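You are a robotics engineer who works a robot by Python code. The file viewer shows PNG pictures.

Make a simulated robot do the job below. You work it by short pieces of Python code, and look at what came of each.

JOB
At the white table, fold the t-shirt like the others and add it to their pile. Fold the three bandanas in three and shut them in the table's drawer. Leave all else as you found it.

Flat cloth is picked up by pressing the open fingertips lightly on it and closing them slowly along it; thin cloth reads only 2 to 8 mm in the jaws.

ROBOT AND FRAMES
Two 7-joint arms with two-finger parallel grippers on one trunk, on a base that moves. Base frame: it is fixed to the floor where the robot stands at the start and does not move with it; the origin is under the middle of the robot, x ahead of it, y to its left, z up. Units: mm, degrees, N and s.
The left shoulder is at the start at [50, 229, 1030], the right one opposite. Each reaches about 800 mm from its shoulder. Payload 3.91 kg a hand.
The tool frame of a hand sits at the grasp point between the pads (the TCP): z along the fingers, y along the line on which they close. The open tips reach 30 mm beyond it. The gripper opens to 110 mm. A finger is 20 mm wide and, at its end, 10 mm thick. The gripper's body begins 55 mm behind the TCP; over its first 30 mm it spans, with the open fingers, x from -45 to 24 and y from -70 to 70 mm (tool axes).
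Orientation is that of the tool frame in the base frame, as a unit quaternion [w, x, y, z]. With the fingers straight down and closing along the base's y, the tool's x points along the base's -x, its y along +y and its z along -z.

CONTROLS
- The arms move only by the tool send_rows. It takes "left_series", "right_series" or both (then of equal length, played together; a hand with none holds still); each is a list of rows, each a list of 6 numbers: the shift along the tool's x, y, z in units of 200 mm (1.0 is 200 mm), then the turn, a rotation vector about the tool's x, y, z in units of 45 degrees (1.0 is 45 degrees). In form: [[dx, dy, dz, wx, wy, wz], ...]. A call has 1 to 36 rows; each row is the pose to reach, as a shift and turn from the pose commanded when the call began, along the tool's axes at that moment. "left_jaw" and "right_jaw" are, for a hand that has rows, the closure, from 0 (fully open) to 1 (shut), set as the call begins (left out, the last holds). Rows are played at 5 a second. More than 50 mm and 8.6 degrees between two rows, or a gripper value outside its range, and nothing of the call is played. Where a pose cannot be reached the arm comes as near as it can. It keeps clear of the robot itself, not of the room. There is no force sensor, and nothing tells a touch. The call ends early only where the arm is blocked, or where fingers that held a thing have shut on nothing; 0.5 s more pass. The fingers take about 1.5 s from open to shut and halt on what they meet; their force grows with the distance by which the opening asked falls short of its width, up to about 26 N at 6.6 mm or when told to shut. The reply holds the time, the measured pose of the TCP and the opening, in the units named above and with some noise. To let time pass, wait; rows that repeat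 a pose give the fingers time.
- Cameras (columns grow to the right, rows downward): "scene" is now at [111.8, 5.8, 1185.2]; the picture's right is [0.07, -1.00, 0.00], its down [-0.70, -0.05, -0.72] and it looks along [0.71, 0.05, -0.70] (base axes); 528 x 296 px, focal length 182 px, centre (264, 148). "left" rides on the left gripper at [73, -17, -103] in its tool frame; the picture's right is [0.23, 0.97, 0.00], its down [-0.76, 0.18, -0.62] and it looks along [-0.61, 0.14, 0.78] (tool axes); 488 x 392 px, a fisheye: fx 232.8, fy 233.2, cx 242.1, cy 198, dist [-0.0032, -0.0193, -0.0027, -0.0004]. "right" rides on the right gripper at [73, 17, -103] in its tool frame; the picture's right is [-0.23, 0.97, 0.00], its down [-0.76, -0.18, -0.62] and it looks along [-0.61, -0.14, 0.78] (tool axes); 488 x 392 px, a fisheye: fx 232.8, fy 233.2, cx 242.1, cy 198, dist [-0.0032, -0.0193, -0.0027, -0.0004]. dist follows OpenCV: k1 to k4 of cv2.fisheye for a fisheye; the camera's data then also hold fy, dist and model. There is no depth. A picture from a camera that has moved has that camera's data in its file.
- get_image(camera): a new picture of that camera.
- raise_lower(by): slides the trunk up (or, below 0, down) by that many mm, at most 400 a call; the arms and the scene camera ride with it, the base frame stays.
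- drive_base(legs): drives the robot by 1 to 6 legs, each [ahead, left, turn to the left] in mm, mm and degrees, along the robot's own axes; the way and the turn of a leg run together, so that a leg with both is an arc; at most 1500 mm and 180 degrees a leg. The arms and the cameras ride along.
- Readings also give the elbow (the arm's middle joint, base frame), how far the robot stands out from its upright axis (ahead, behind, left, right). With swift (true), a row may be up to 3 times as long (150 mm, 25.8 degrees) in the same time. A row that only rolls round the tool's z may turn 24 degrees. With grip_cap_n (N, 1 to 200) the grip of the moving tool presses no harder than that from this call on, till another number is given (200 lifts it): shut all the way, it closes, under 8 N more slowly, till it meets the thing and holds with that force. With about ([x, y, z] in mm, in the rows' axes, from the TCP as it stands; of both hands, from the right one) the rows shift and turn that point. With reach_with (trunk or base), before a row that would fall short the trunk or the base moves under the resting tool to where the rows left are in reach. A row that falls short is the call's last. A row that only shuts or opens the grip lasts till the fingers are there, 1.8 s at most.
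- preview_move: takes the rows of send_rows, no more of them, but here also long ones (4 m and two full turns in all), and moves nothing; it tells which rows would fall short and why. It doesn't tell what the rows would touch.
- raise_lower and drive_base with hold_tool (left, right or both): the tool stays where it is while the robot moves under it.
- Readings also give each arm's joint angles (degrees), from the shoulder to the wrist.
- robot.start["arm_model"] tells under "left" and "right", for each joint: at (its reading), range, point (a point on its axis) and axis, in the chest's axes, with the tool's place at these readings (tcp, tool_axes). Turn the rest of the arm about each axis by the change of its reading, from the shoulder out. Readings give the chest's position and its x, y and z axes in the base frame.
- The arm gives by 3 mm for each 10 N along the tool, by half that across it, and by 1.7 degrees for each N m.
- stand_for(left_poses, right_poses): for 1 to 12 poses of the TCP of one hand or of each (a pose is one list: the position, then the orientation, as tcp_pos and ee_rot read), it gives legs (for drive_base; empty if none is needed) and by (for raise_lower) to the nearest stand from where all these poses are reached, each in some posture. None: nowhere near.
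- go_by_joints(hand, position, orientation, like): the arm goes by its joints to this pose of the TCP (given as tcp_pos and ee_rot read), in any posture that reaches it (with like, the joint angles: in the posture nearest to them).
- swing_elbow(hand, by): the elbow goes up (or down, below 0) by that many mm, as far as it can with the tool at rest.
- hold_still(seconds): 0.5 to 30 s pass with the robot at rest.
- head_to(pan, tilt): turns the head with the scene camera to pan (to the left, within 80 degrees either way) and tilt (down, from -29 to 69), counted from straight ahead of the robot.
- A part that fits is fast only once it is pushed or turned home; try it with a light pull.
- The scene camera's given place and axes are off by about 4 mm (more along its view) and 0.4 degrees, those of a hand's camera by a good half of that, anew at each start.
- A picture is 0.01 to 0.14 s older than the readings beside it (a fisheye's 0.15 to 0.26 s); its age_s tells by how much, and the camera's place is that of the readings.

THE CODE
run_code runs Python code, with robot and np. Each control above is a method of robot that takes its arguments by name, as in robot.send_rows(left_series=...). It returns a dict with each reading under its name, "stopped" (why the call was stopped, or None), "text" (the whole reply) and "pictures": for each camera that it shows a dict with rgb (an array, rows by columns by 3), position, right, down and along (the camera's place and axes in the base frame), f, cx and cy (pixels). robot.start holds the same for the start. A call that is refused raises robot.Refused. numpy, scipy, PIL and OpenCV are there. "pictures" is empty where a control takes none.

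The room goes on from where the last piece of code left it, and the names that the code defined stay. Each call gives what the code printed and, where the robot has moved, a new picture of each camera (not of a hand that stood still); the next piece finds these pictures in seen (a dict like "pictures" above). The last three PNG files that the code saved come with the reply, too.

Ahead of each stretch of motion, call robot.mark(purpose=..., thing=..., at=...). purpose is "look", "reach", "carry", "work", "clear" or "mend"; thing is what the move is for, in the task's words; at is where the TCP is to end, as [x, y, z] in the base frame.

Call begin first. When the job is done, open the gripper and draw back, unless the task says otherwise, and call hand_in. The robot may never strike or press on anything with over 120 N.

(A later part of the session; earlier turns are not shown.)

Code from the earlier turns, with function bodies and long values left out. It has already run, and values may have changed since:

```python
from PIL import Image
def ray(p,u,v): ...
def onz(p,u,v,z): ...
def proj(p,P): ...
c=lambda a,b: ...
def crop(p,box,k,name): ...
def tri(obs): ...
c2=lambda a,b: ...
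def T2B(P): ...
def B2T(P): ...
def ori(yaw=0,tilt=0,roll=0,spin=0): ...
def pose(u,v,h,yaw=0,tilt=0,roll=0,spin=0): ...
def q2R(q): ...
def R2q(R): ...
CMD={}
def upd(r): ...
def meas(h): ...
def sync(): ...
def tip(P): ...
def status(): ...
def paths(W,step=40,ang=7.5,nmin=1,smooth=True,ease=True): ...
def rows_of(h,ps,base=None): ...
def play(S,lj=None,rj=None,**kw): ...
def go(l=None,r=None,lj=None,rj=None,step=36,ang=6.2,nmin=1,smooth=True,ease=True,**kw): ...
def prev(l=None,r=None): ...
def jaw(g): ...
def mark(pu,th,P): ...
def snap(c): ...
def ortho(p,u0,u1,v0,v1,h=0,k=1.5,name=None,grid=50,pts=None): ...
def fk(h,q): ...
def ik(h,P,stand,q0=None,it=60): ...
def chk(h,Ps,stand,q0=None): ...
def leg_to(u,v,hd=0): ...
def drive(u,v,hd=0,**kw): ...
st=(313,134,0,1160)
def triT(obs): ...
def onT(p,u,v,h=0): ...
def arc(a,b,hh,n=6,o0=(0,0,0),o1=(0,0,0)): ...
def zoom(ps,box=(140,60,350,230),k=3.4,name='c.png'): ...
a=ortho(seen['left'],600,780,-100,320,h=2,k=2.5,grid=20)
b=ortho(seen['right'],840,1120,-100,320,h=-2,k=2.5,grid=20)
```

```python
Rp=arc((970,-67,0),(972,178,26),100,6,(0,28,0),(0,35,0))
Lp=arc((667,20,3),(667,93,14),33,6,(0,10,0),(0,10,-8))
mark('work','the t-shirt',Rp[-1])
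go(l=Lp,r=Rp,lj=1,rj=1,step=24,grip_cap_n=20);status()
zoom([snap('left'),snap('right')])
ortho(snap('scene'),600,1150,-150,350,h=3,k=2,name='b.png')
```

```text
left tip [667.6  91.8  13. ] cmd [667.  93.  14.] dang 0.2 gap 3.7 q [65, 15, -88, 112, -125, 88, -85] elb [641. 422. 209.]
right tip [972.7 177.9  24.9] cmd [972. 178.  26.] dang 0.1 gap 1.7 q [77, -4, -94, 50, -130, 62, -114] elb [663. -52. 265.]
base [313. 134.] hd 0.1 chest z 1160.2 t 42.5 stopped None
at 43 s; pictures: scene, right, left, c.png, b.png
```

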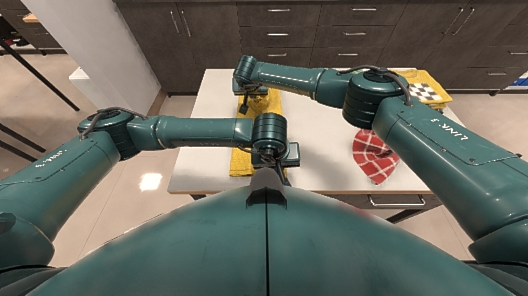

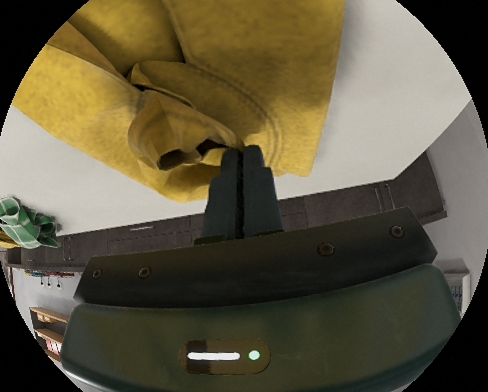

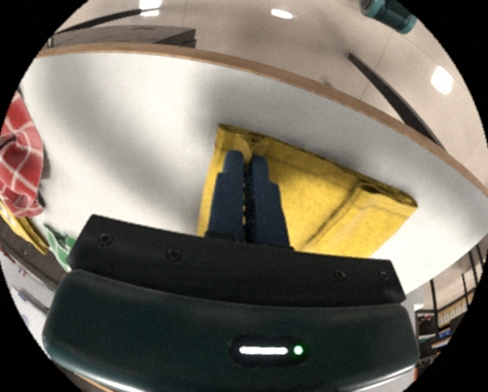

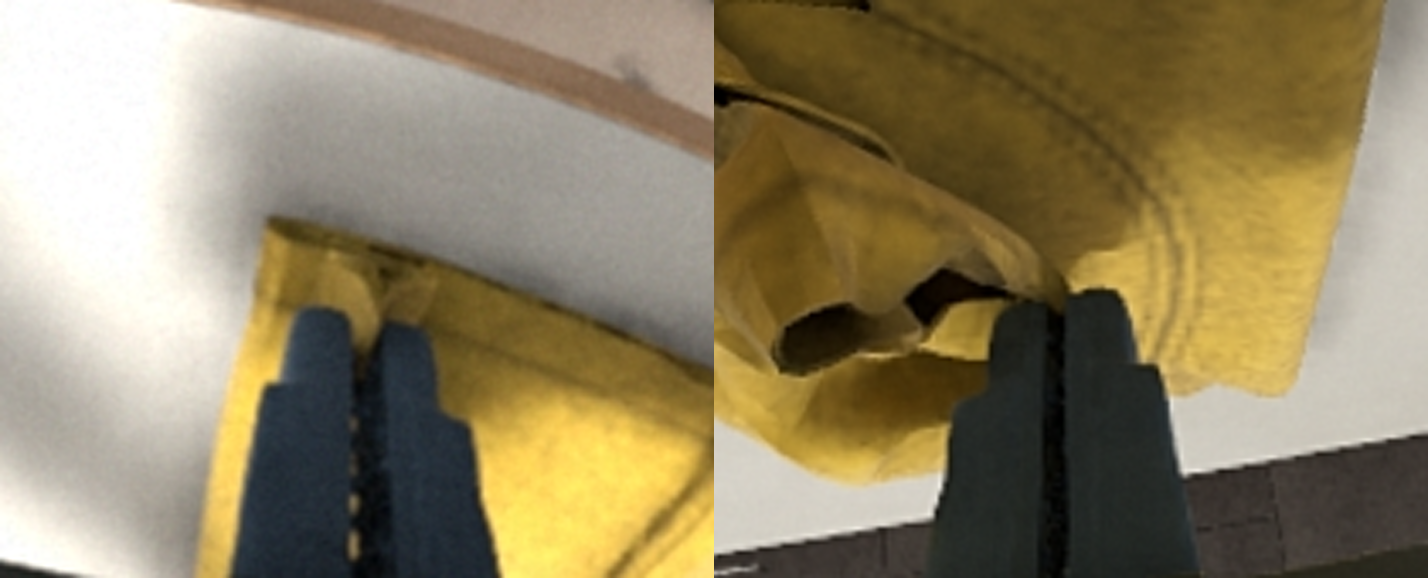

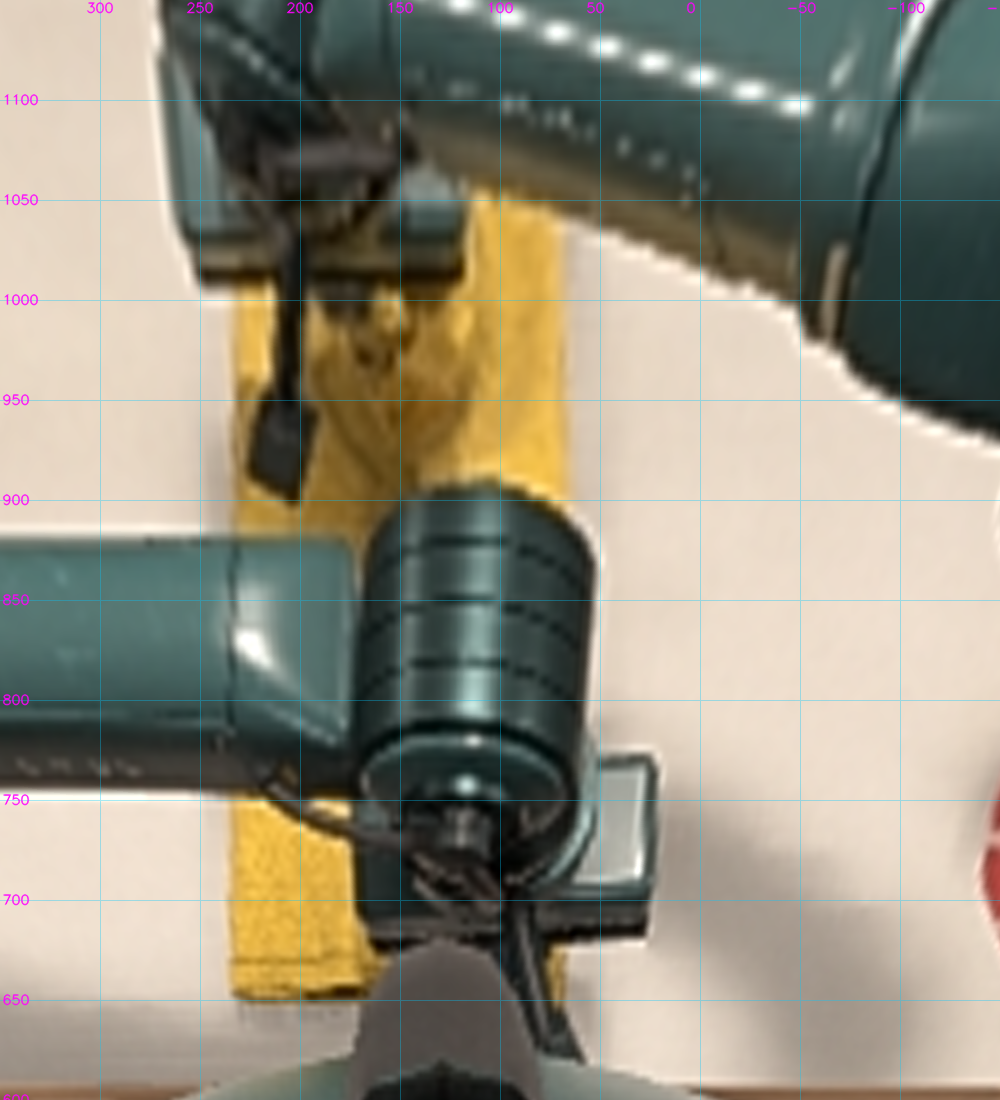

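```python
mark('clear','the t-shirt',pose(668,150,60,0,10))
go(l=[pose(667,100,15,0,10,-3),pose(667,150,15,0,10,0),pose(680,200,60,0,12,0),pose(720,300,110,0,15,0)],
   r=[pose(972,184,26,0,35),pose(970,215,26,0,36),pose(962,215,70,0,33),pose(950,130,95,0,28)],lj=jaw(20),rj=jaw(20),step=[5,18,30,36],grip_cap_n=200);status()
pr=snap('right');crop(pr,(100,0,400,200),4,'a.png')
Image.fromarray(np.hstack([ortho(x,620,1120,0,300,h=10,k=2,grid=20) for x in (snap('left'),pr)])).save('b.png')
```

```text
left tip [720.4 299.2 108.8] cmd [720. 300. 110.] dang 0.5 gap 19.7 q [76, 50, -78, 127, -110, 93, -105] elb [577. 585. 289.]
right tip [949.8 130.1  94. ] cmd [950. 130.  95.] dang 0.4 gap 19.7 q [84, 7, -90, 66, -120, 73, -117] elb [ 672. -116.  304.]
base [313. 134.] hd 0.1 chest z 1160.4 t 45.0 stopped None
at 45 s; pictures: scene, right, left, a.png, b.png
```

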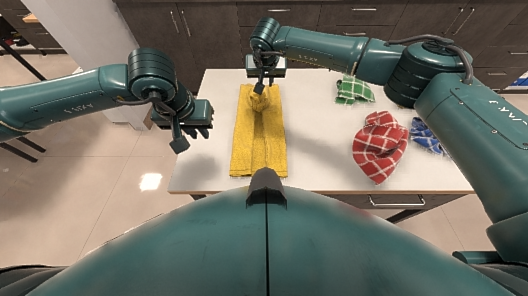

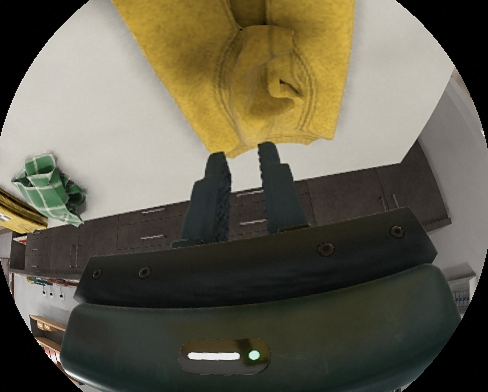

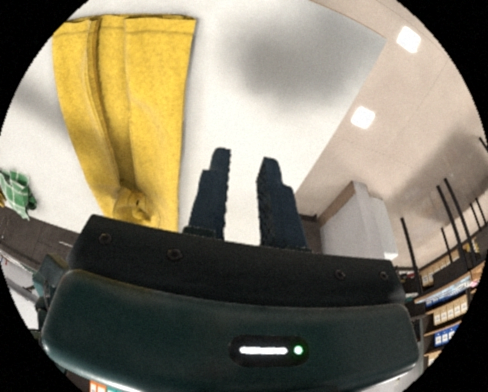

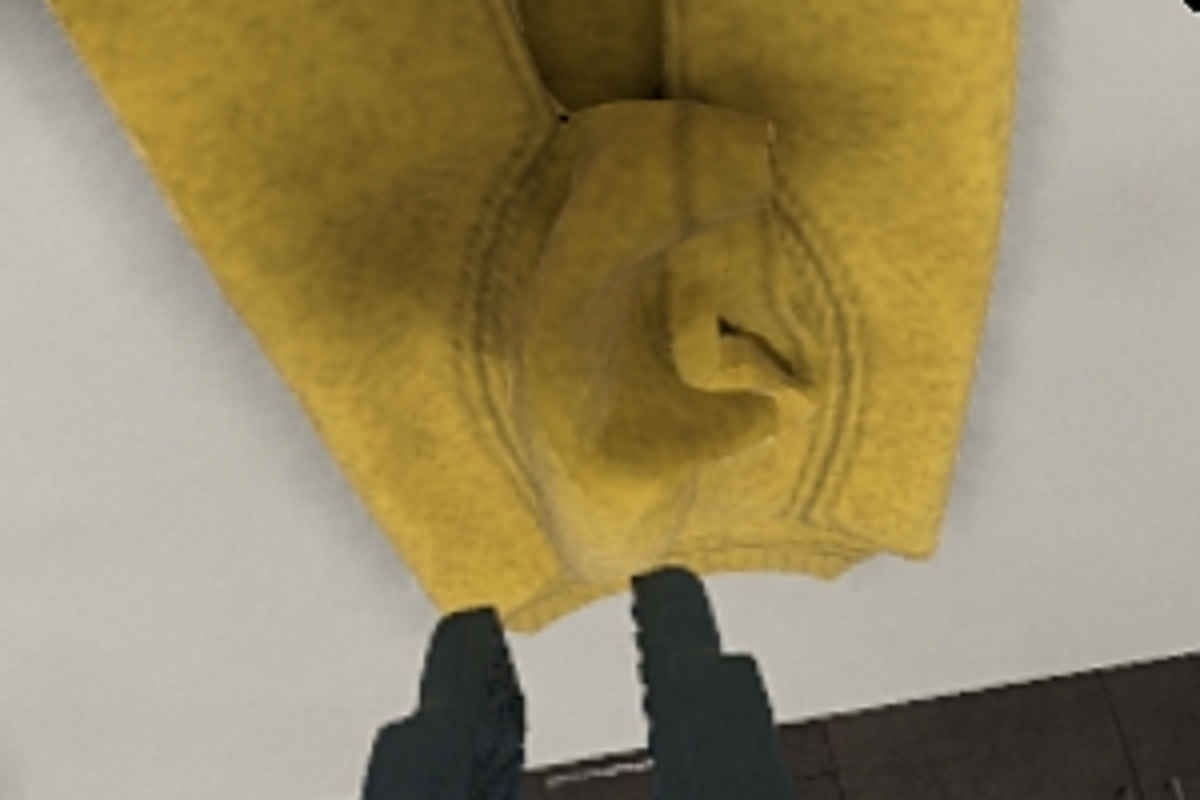

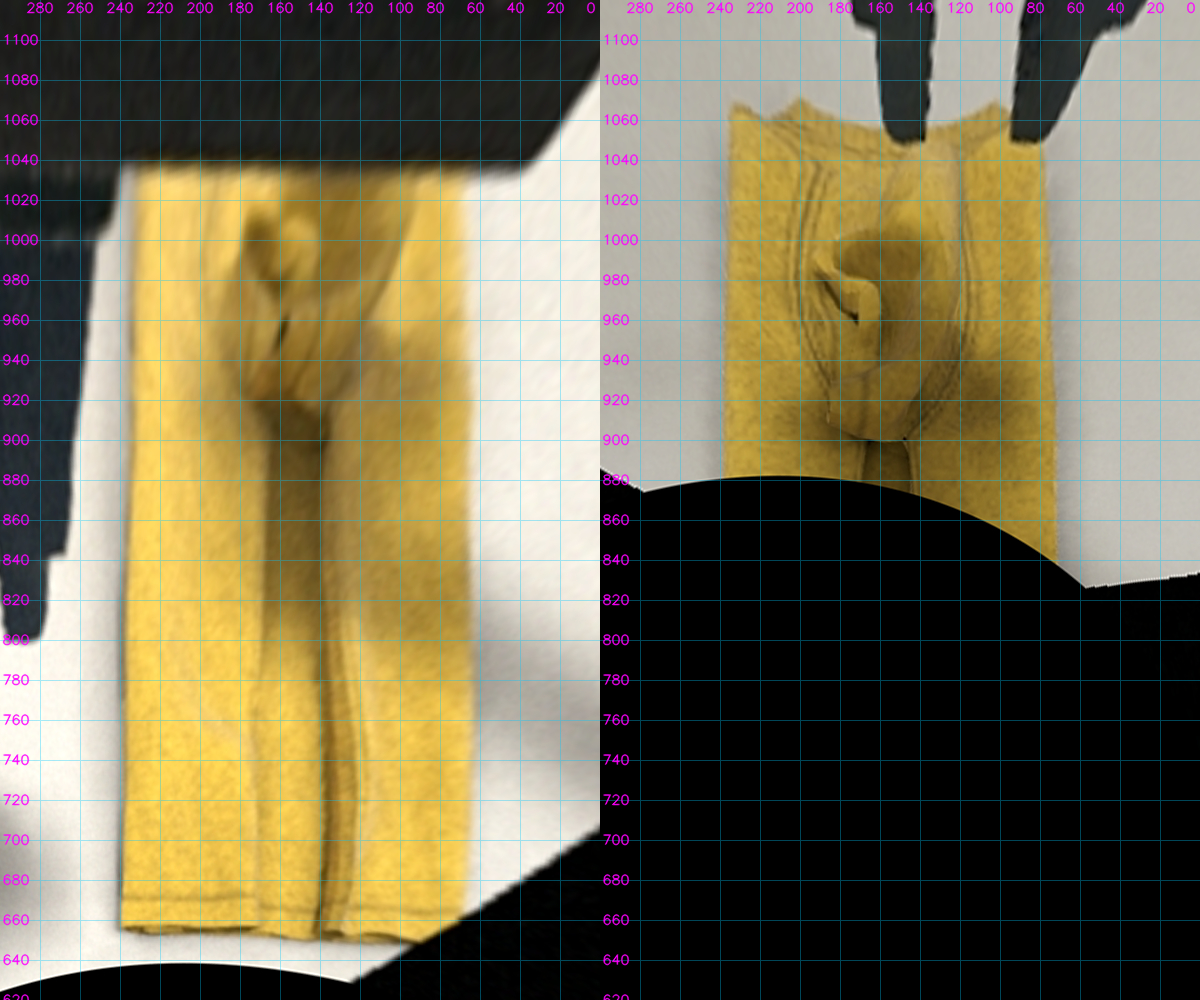

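```python
mark('work','the t-shirt',pose(972,215,20,0,34))
go(r=[pose(972,100,50,0,30),pose(972,105,26,0,30),pose(972,150,22,0,32),pose(972,180,18,0,33),pose(972,218,16,0,35),pose(968,226,50,0,34),pose(950,150,95,0,28)],step=[30,18,16,16,16,25,36]);status()
pr=snap('right');crop(pr,(100,0,400,200),4,'a.png')
Image.fromarray(np.hstack([ortho(x,820,1120,0,300,h=10,k=2,grid=20) for x in (snap('left'),pr)])).save('b.png')
```

```text
left tip [720.4 299.4 108.6] cmd [720. 300. 110.] dang 0.4 gap 19.7 q [76, 49, -78, 127, -111, 93, -105] elb [576. 584. 290.]
right tip [950.6 150.2  94.2] cmd [950. 150.  95.] dang 0.3 gap 19.7 q [83, 4, -88, 62, -122, 74, -118] elb [672. -95. 300.]
base [313. 134.] hd 0.1 chest z 1161.1 t 48.5 stopped None
at 48 s; pictures: scene, right, a.png, b.png
```

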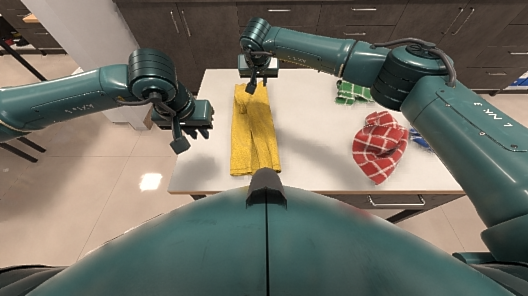

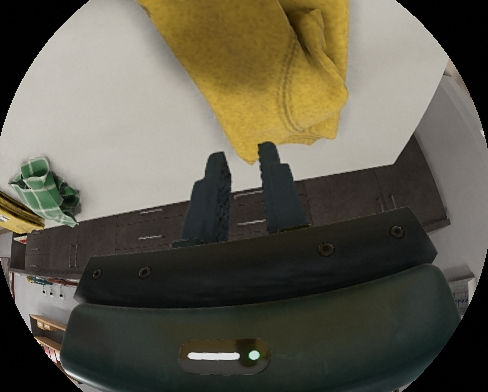

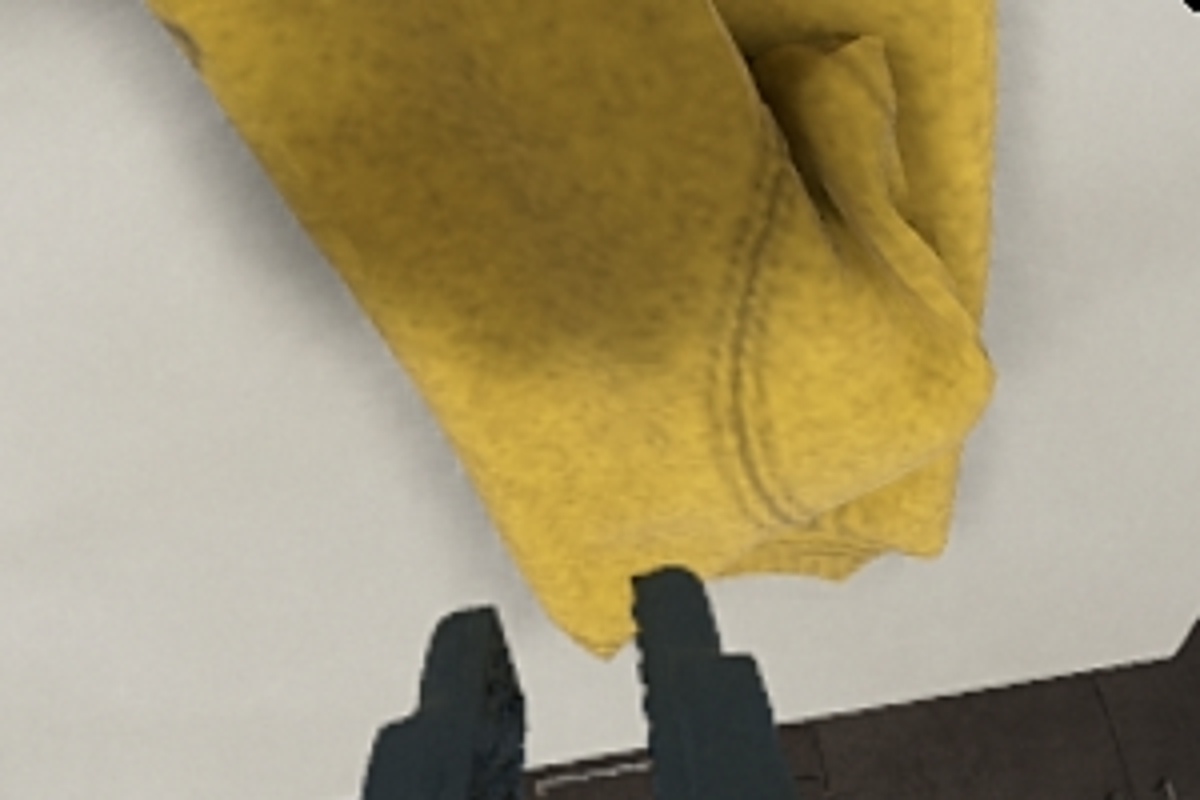

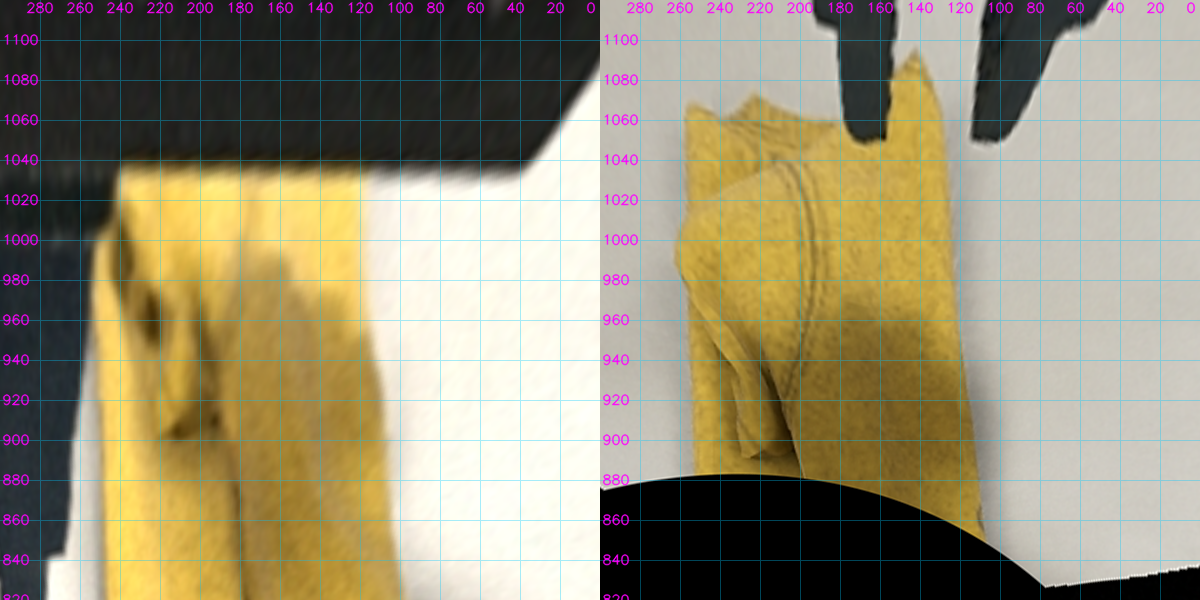

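```python
S6={'right':pr,'left':snap('left'),'scene':snap('scene')}
chk('right',[pose(966,243,16,16,34)],st)
mark('mend','the t-shirt',pose(966,243,16,16,34))
go(r=[pose(958,241,50,16,34)],rj=jaw(38));status()
pr=snap('right');crop(pr,(100,0,400,200),4,'a.png')
Image.fromarray(np.hstack([ortho(x,820,1120,60,320,h=20,k=2.5,grid=20) for x in (S6['right'],pr)])).save('b.png')
```

```text
right [966. 243.  16.] err 0 [75, -12, -91, 39, -125, 54, -134] elb [651. -11. 256.] wr [847. 209. 198.]
left tip [720.5 299.2 108.8] cmd [720. 300. 110.] dang 0.4 gap 19.7 q [76, 49, -78, 127, -111, 93, -105] elb [576. 584. 290.]
right tip [958.6 240.4  48.7] cmd [958. 241.  50.] dang 0.3 gap 37.7 q [78, -8, -91, 48, -125, 58, -130] elb [661. -30. 274.]
base [313. 134.] hd 0.1 chest z 1161.1 t 50.0 stopped None
at 50 s; pictures: scene, right, a.png, b.png
```

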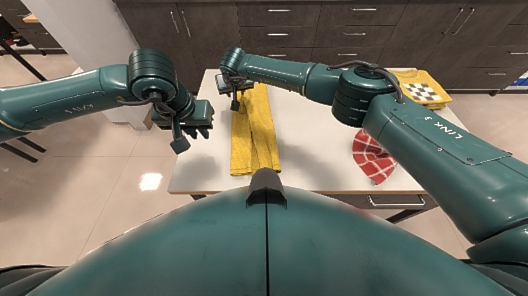

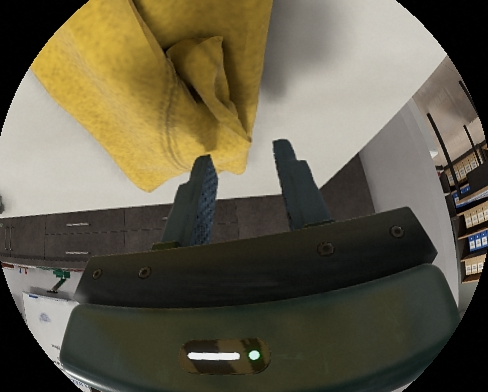

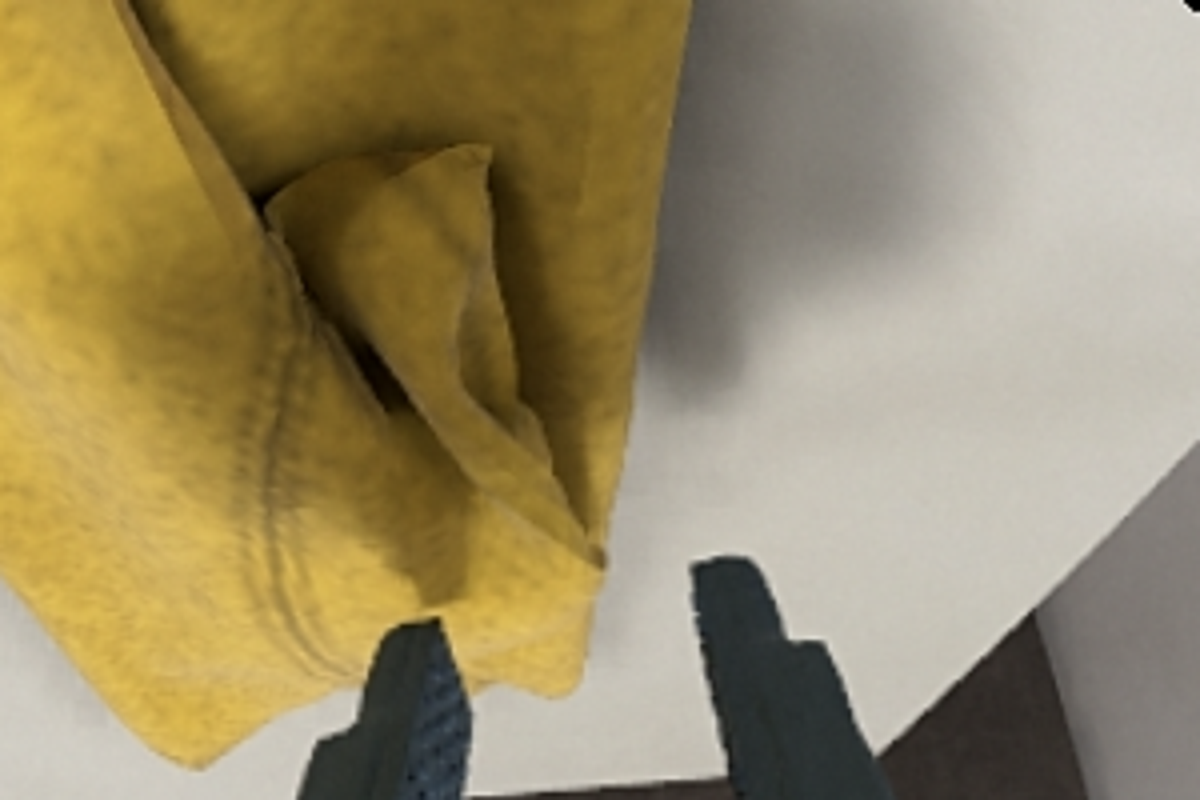

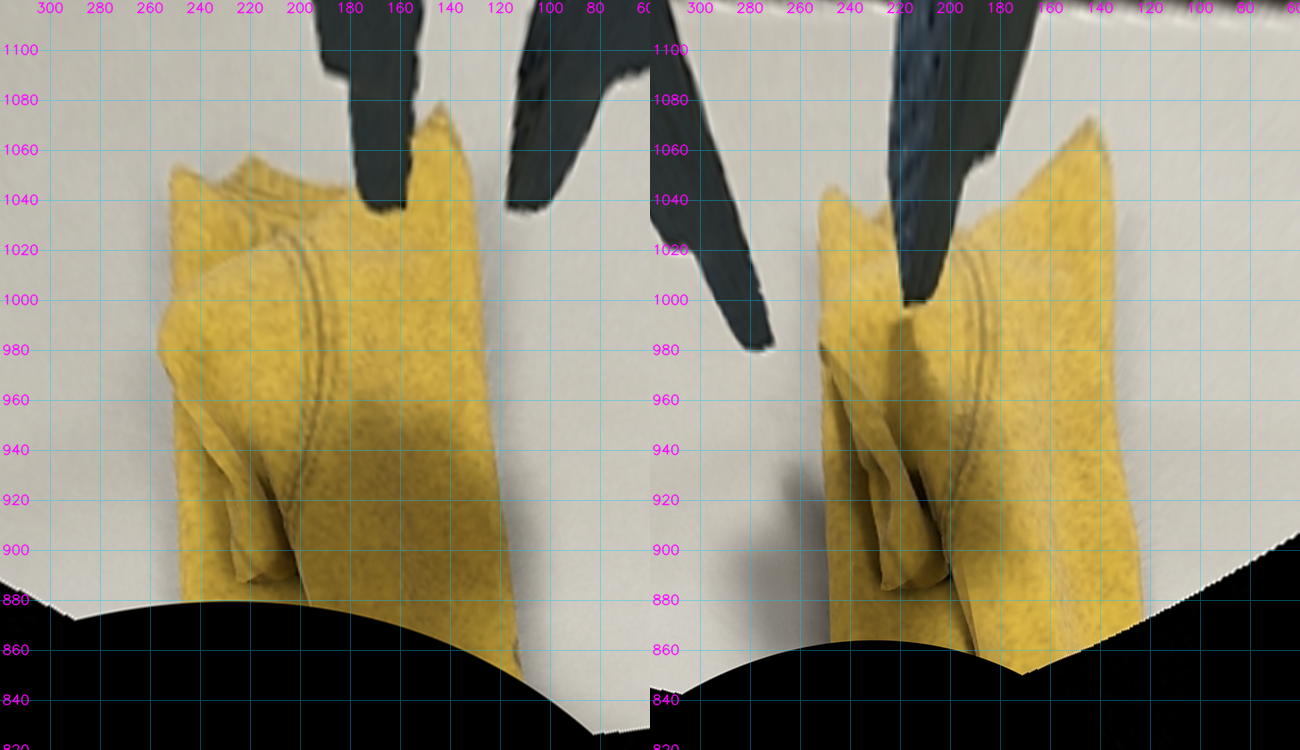

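```python
f=lambda a,b:(100+a/4-.5,b/4-.5)
for n,a,b in [('tip',(603,562),(995,378)),('cuffcorner',(490,148),(882,38)),('armpit',(262,205),(752,70)),('seamtop',(345,675),(800,520)),('pleat end',(388,410),(835,225)),('shoulder R',(198,768),(608,658)),('shoulder L',(570,695),(938,553))]:
    print(n,triT([(pr,*f(*a)),(S6['right'],*f(*b))]))
crop(snap('left'),(40,60,260,240),5,'a.png')
```

```text
tip (array([971.2, 251. ,  27. ]), [1.8, 1.8])
cuffcorner (array([891. , 228.7,  10.7]), [0.6, 0.6])
armpit (array([891.5, 200.8,  20.3]), [1.2, 1.2])
seamtop (array([1003.3,  200.1,   32.5]), [4.2, 4.2])
pleat end (array([926.8, 213.6,  24.7]), [0.4, 0.4])
shoulder R (array([1077.9,  143.2,   18.1]), [1.5, 1.5])
shoulder L (array([1061.3,  253.5,   12.5]), [0.7, 0.7])
at 50 s; pictures: a.png
```

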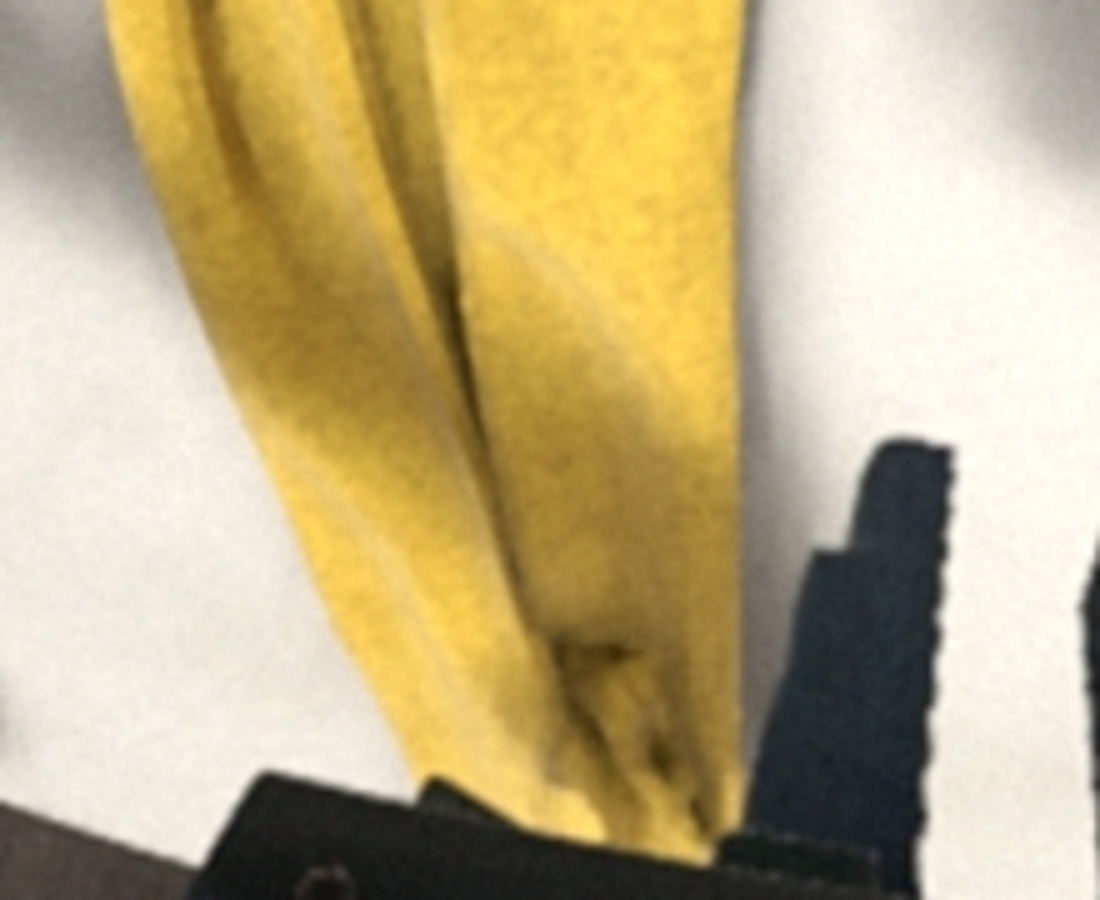

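```python
go(r=[pose(962,241,30,20,34),pose(962,241,19,20,34)],step=12)
go(r=CMD['right'],rj=1,nmin=2,grip_cap_n=12);status()
p_a=snap('right')
Rp=arc((962,241,19),(958,-18,16),115,8,(20,34,0),(-20,28,0))
go(r=Rp[:2],step=25);status()
p_b=snap('right');zoom([p_a,p_b],box=(100,0,380,220),k=2.6)
```

```text
left tip [720.5 299.3 108.8] cmd [720. 300. 110.] dang 0.4 gap 19.7 q [76, 49, -78, 127, -111, 93, -105] elb [576. 584. 290.]
right tip [962.3 240.1  18.2] cmd [962. 241.  19.] dang 0.5 gap 2.5 q [75, -9, -92, 44, -124, 53, -136] elb [656. -27. 258.]
base [313. 134.] hd 0.1 chest z 1161.1 t 53.5 stopped None
left tip [720.5 299.4 108.8] cmd [720. 300. 110.] dang 0.4 gap 19.7 q [76, 49, -78, 127, -111, 93, -105] elb [576. 584. 290.]
right tip [961.8 201.8  98.8] cmd [961.4 203.1  99.9] dang 0.1 gap 2.5 q [83, -2, -88, 56, -123, 67, -126] elb [671. -62. 299.]
base [313. 134.] hd 0.1 chest z 1160.9 t 55.3 stopped None
at 56 s; pictures: scene, right, c.png
```

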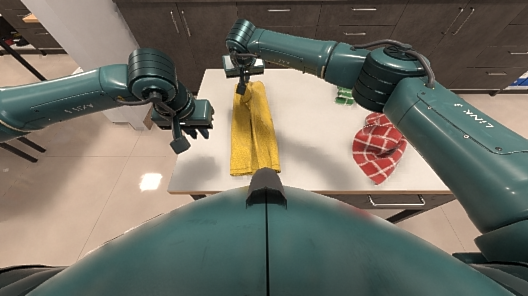

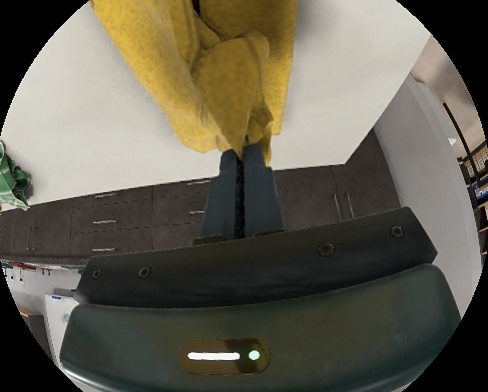

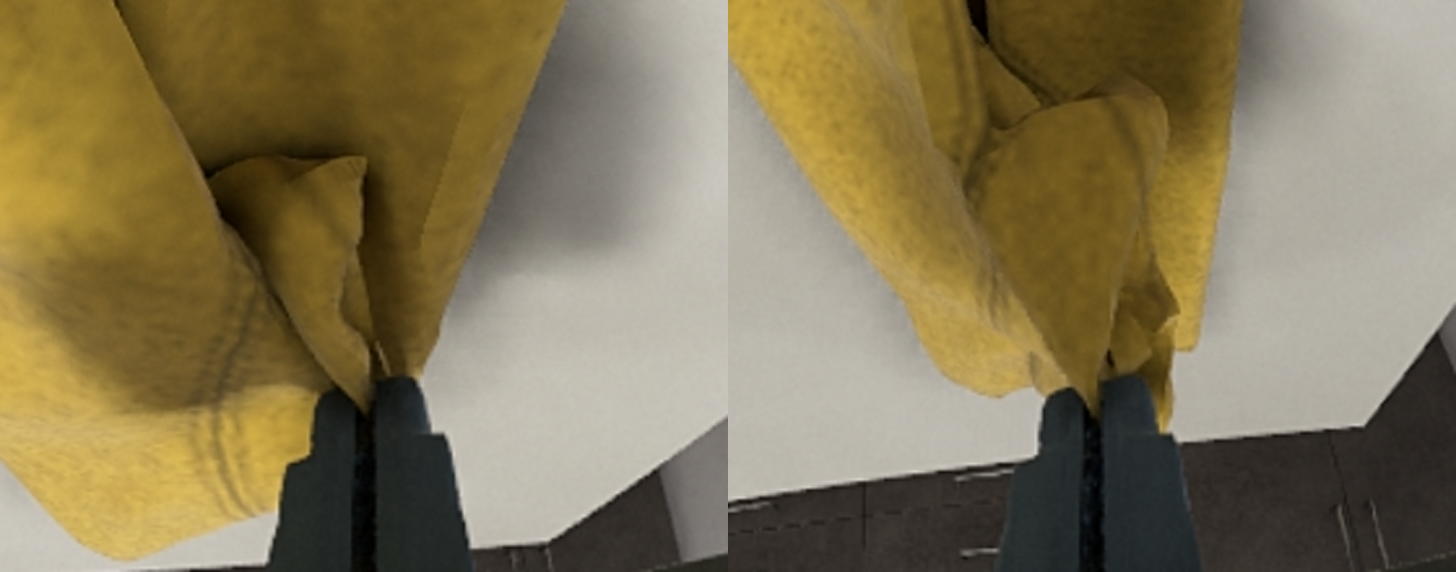

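```python
Rp=arc((962,241,19),(956,-30,12),115,8,(20,34,0),(-20,28,10))
go(r=Rp[2:],step=28);status()
pr=snap('right');crop(pr,(100,0,400,220),4,'a.png')
ortho(snap('scene'),600,1150,-150,350,h=3,k=2,name='b.png')
```

```text
left tip [720.5 299.3 108.8] cmd [720. 300. 110.] dang 0.4 gap 19.7 q [76, 49, -78, 127, -111, 93, -105] elb [576. 584. 290.]
right tip [955.9 -31.1  10.5] cmd [956. -30.  12.] dang 0.4 gap 2.5 q [73, 30, -88, 76, -127, 61, -108] elb [ 630. -235.  256.]
base [313. 134.] hd 0.1 chest z 1160.9 t 58.3 stopped None
at 58 s; pictures: scene, right, a.png, b.png
```

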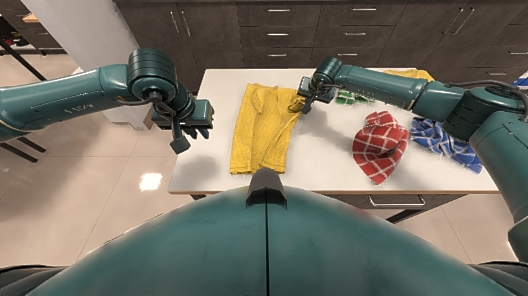

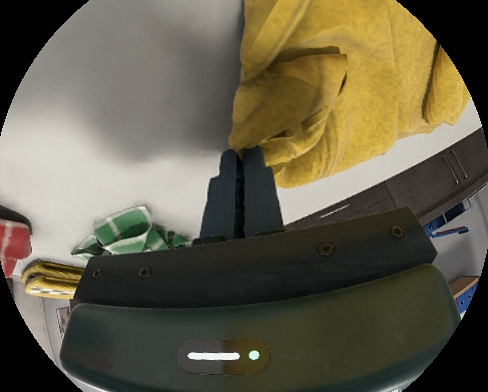

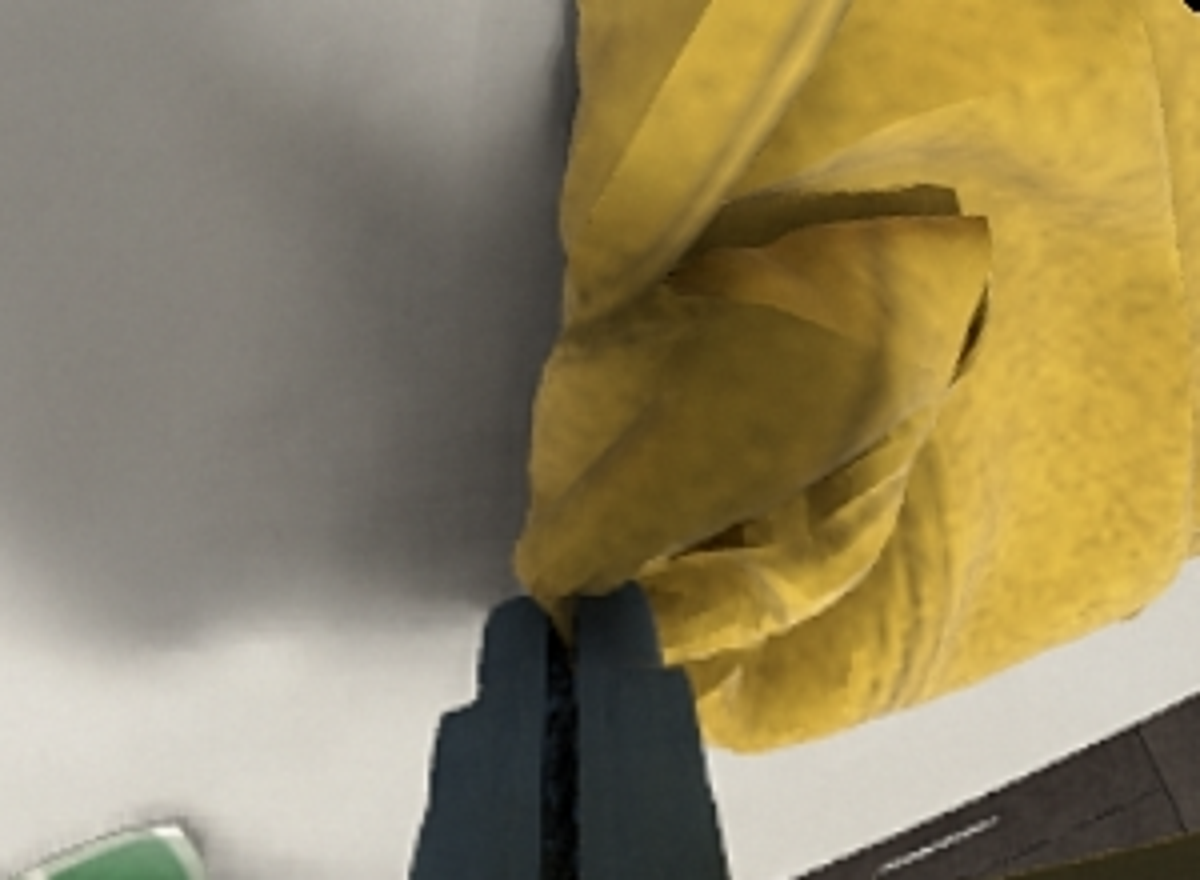

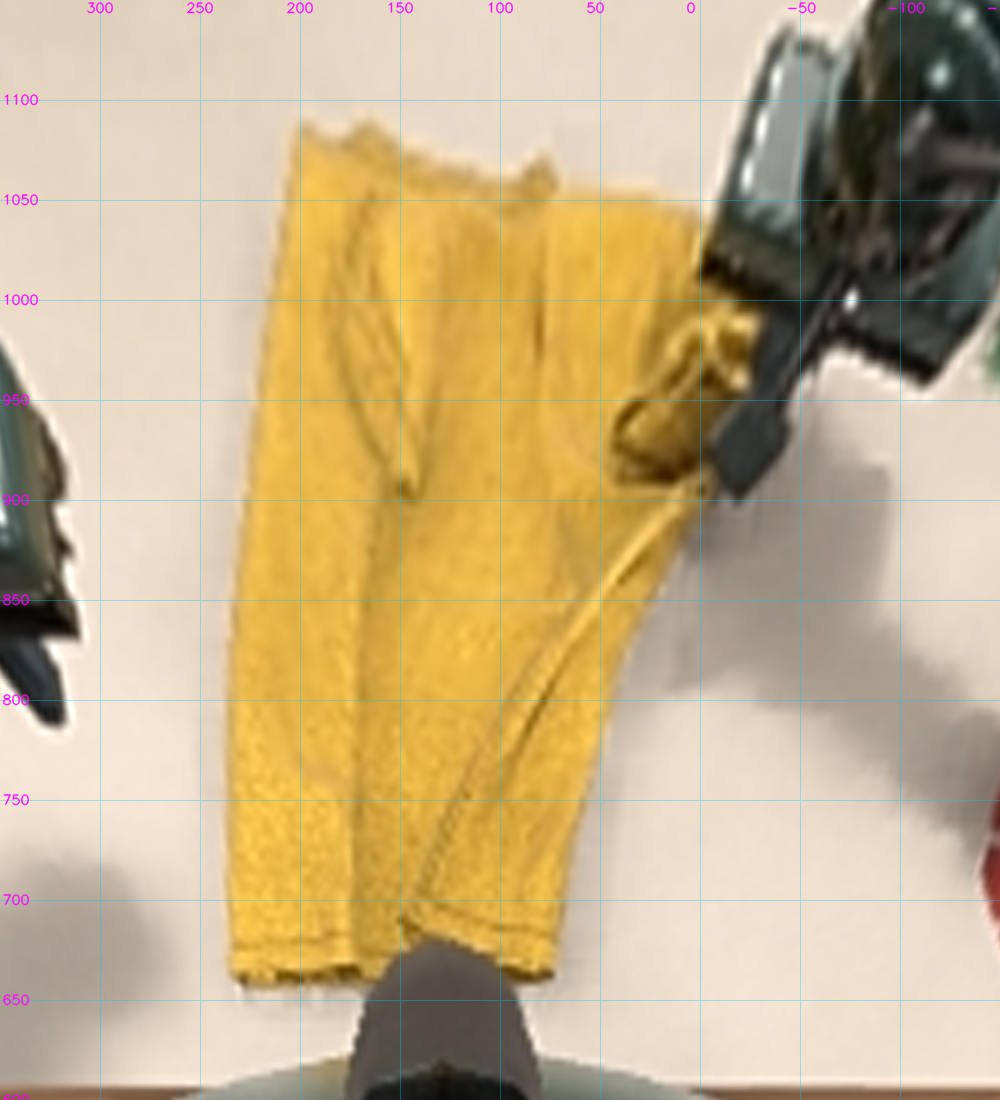

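```python
go(r=[pose(955,-34,16,-20,28,10),pose(950,-45,50,-20,28,6),pose(945,-20,85,-10,26,0)],rj=jaw(20),step=[3,20,30],grip_cap_n=200);status()
pr=snap('right');crop(pr,(100,0,400,220),4,'a.png')
Image.fromarray(np.hstack([ortho(x,820,1120,-100,260,h=12,k=2,grid=20) for x in (snap('left'),pr)])).save('b.png')
```

```text
left tip [720.5 299.3 108.8] cmd [720. 300. 110.] dang 0.4 gap 19.7 q [76, 49, -78, 127, -111, 93, -105] elb [576. 584. 290.]
right tip [945.1 -20.8  84.2] cmd [945. -20.  85.] dang 0.2 gap 20.5 q [82, 28, -87, 78, -120, 75, -116] elb [ 645. -222.  298.]
base [313. 134.] hd 0.1 chest z 1160.9 t 60.4 stopped None
at 60 s; pictures: scene, right, a.png, b.png
```

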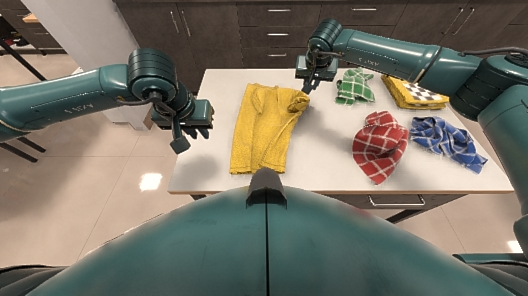

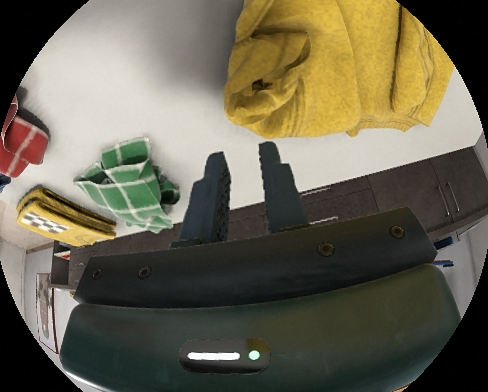

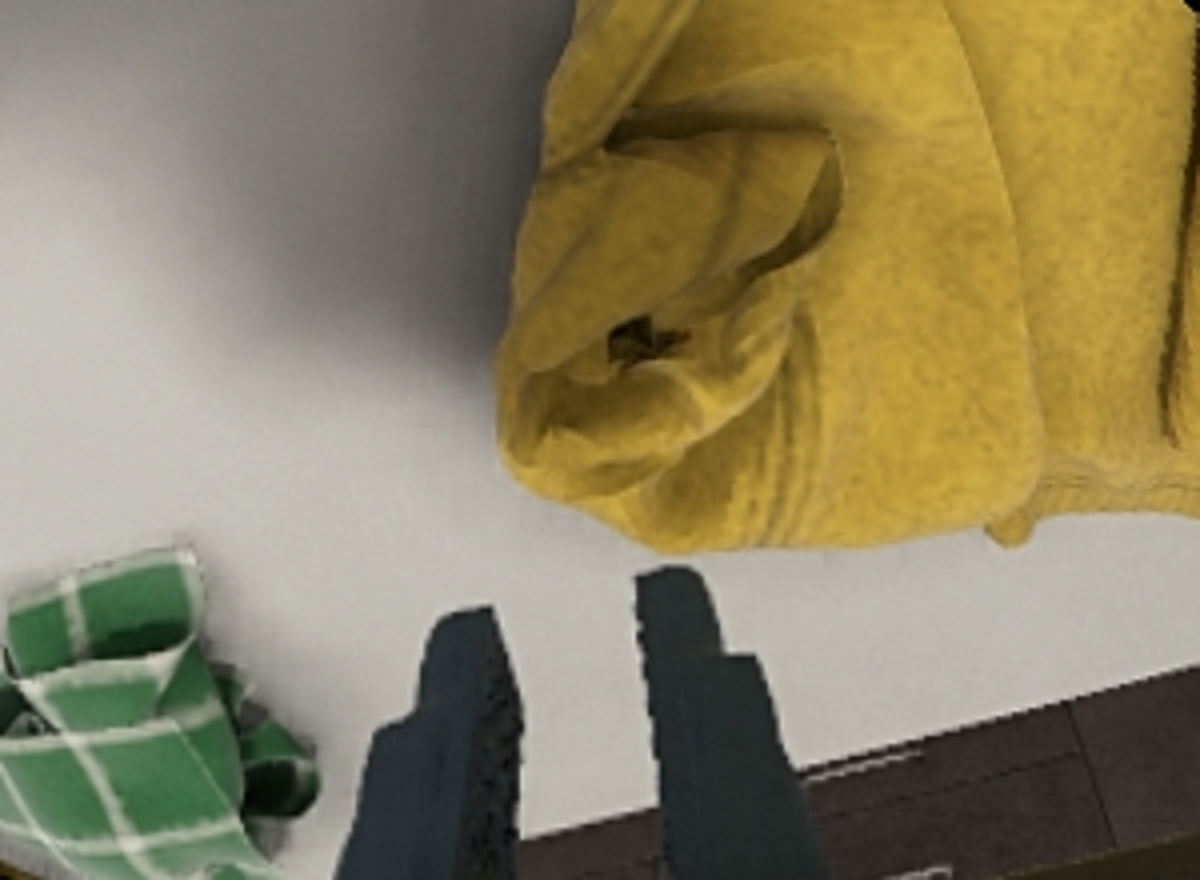

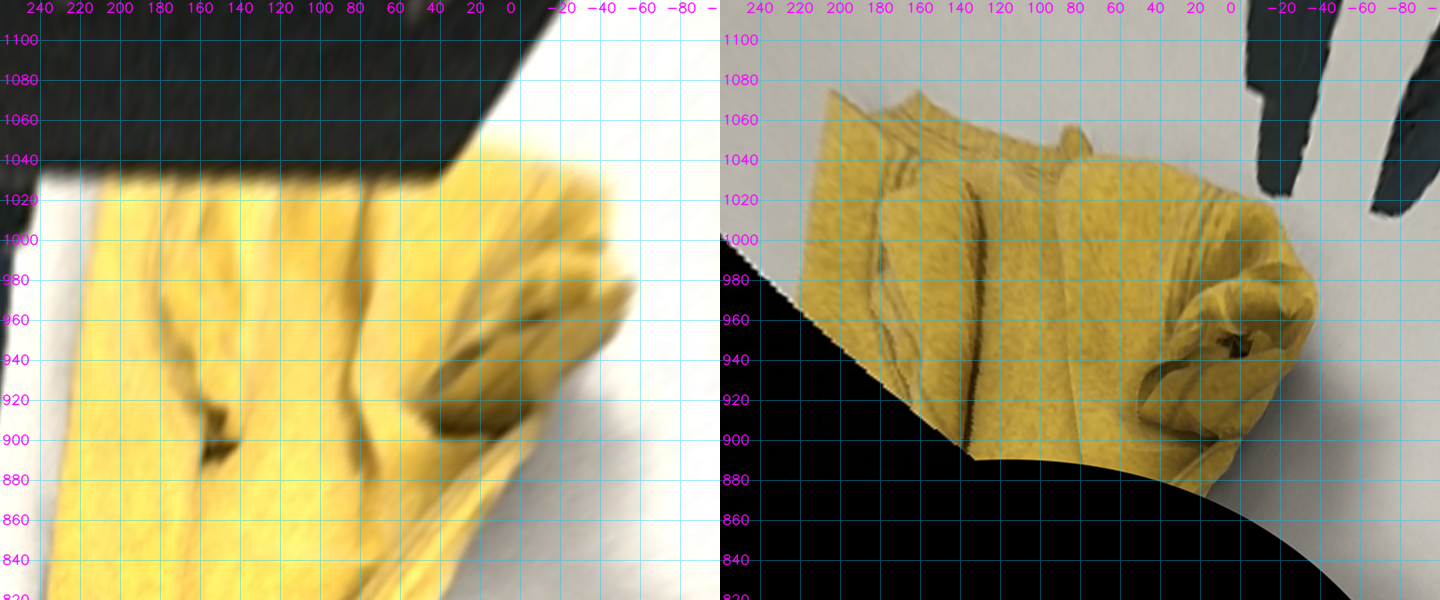

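```python
chk('left',[pose(965,192,9,0,25,-28)],st);chk('right',[pose(945,66,3,-8,26,15),pose(930,-110,3,-8,26,15)],st)
mark('mend','the t-shirt',pose(965,192,9,0,25,-28))
go(l=[pose(950,205,60,0,25,-25),pose(965,194,30,0,25,-28),pose(965,194,9,0,25,-28)],r=[pose(945,50,60,-8,26,12),pose(945,64,35,-8,26,15),pose(945,64,12,-8,26,15)],lj=1,rj=1,step=[36,20,10]);status()
zoom([snap('left'),snap('right')],box=(100,0,380,220),k=2.6)
```

```text
left [965. 192.   9.] err 0 [65, 22, -73, 61, -102, 50, -154] elb [634. 460. 219.] wr [883. 295. 185.]
right [945.  66.   3.] err 0 [71, 22, -86, 72, -121, 56, -119] elb [ 642. -194.  243.] wr [845.  23. 194.]
right [ 930. -110.    3.] err 0 [69, 46, -84, 81, -110, 49, -137] elb [ 578. -305.  258.] wr [ 829. -153.  194.]
left tip [965.8 192.8  13.5] cmd [965. 194.   9.] dang 0.4 gap 0.0 q [65, 22, -72, 62, -103, 50, -154] elb [634. 462. 218.]
right tip [945.2  63.   11.4] cmd [945.  64.  12.] dang 0.2 gap 0.0 q [71, 23, -85, 73, -122, 57, -120] elb [ 641. -197.  244.]
base [313. 134.] hd 0.1 chest z 1161.7 t 63.1 stopped None
at 63 s; pictures: scene, right, left, c.png
```

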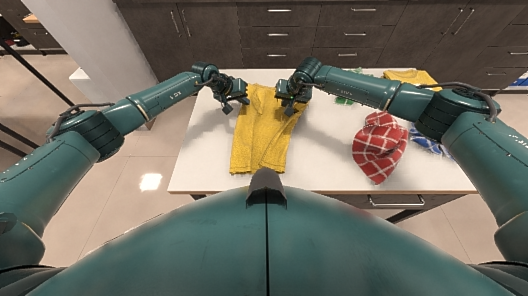

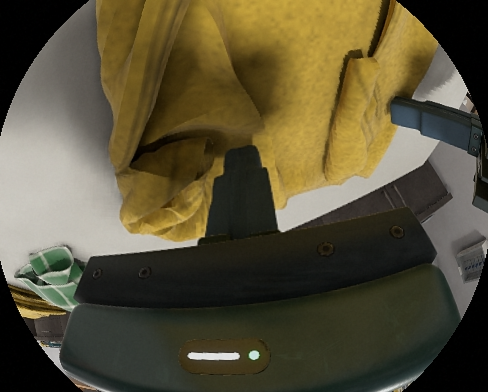

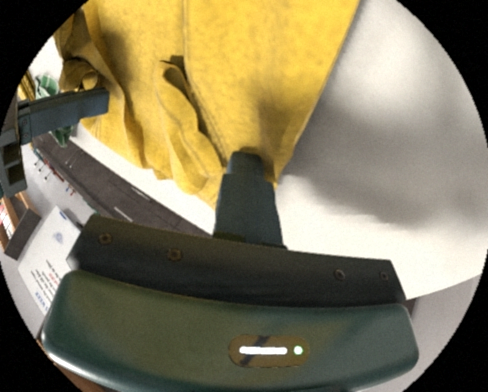

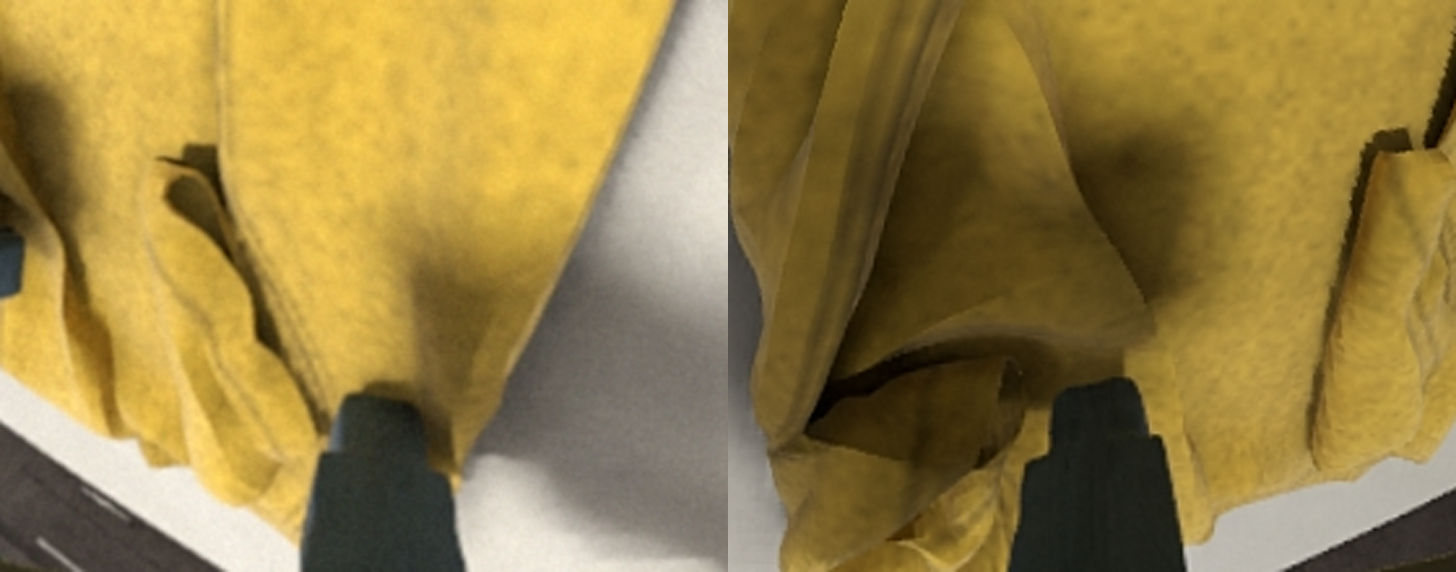

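```python
mark('mend','the t-shirt',pose(928,-115,3,-8,26,15))
go(r=[pose(944,55,6,-8,26,15),pose(940,10,3,-8,26,15),pose(928,-112,2.5,-8,26,15),pose(925,-118,40,-8,26,12),pose(935,-50,95,-8,26,0)],step=[10,16,18,25,36]);status()
pr=snap('right');crop(pr,(100,0,400,220),4,'a.png')
Image.fromarray(np.hstack([ortho(x,820,1120,-150,260,h=4,k=1.8,grid=20) for x in (snap('scene'),pr)])).save('b.png')
```

```text
left tip [965.8 192.8  13.5] cmd [965. 194.   9.] dang 0.5 gap 0.0 q [65, 22, -72, 62, -103, 50, -154] elb [633. 462. 217.]
right tip [934.9 -51.1  95.5] cmd [935. -50.  95.] dang 0.2 gap 0.0 q [81, 34, -85, 84, -120, 76, -120] elb [ 629. -253.  297.]
base [313. 134.] hd 0.1 chest z 1161.6 t 66.6 stopped None
at 67 s; pictures: scene, right, a.png, b.png
```

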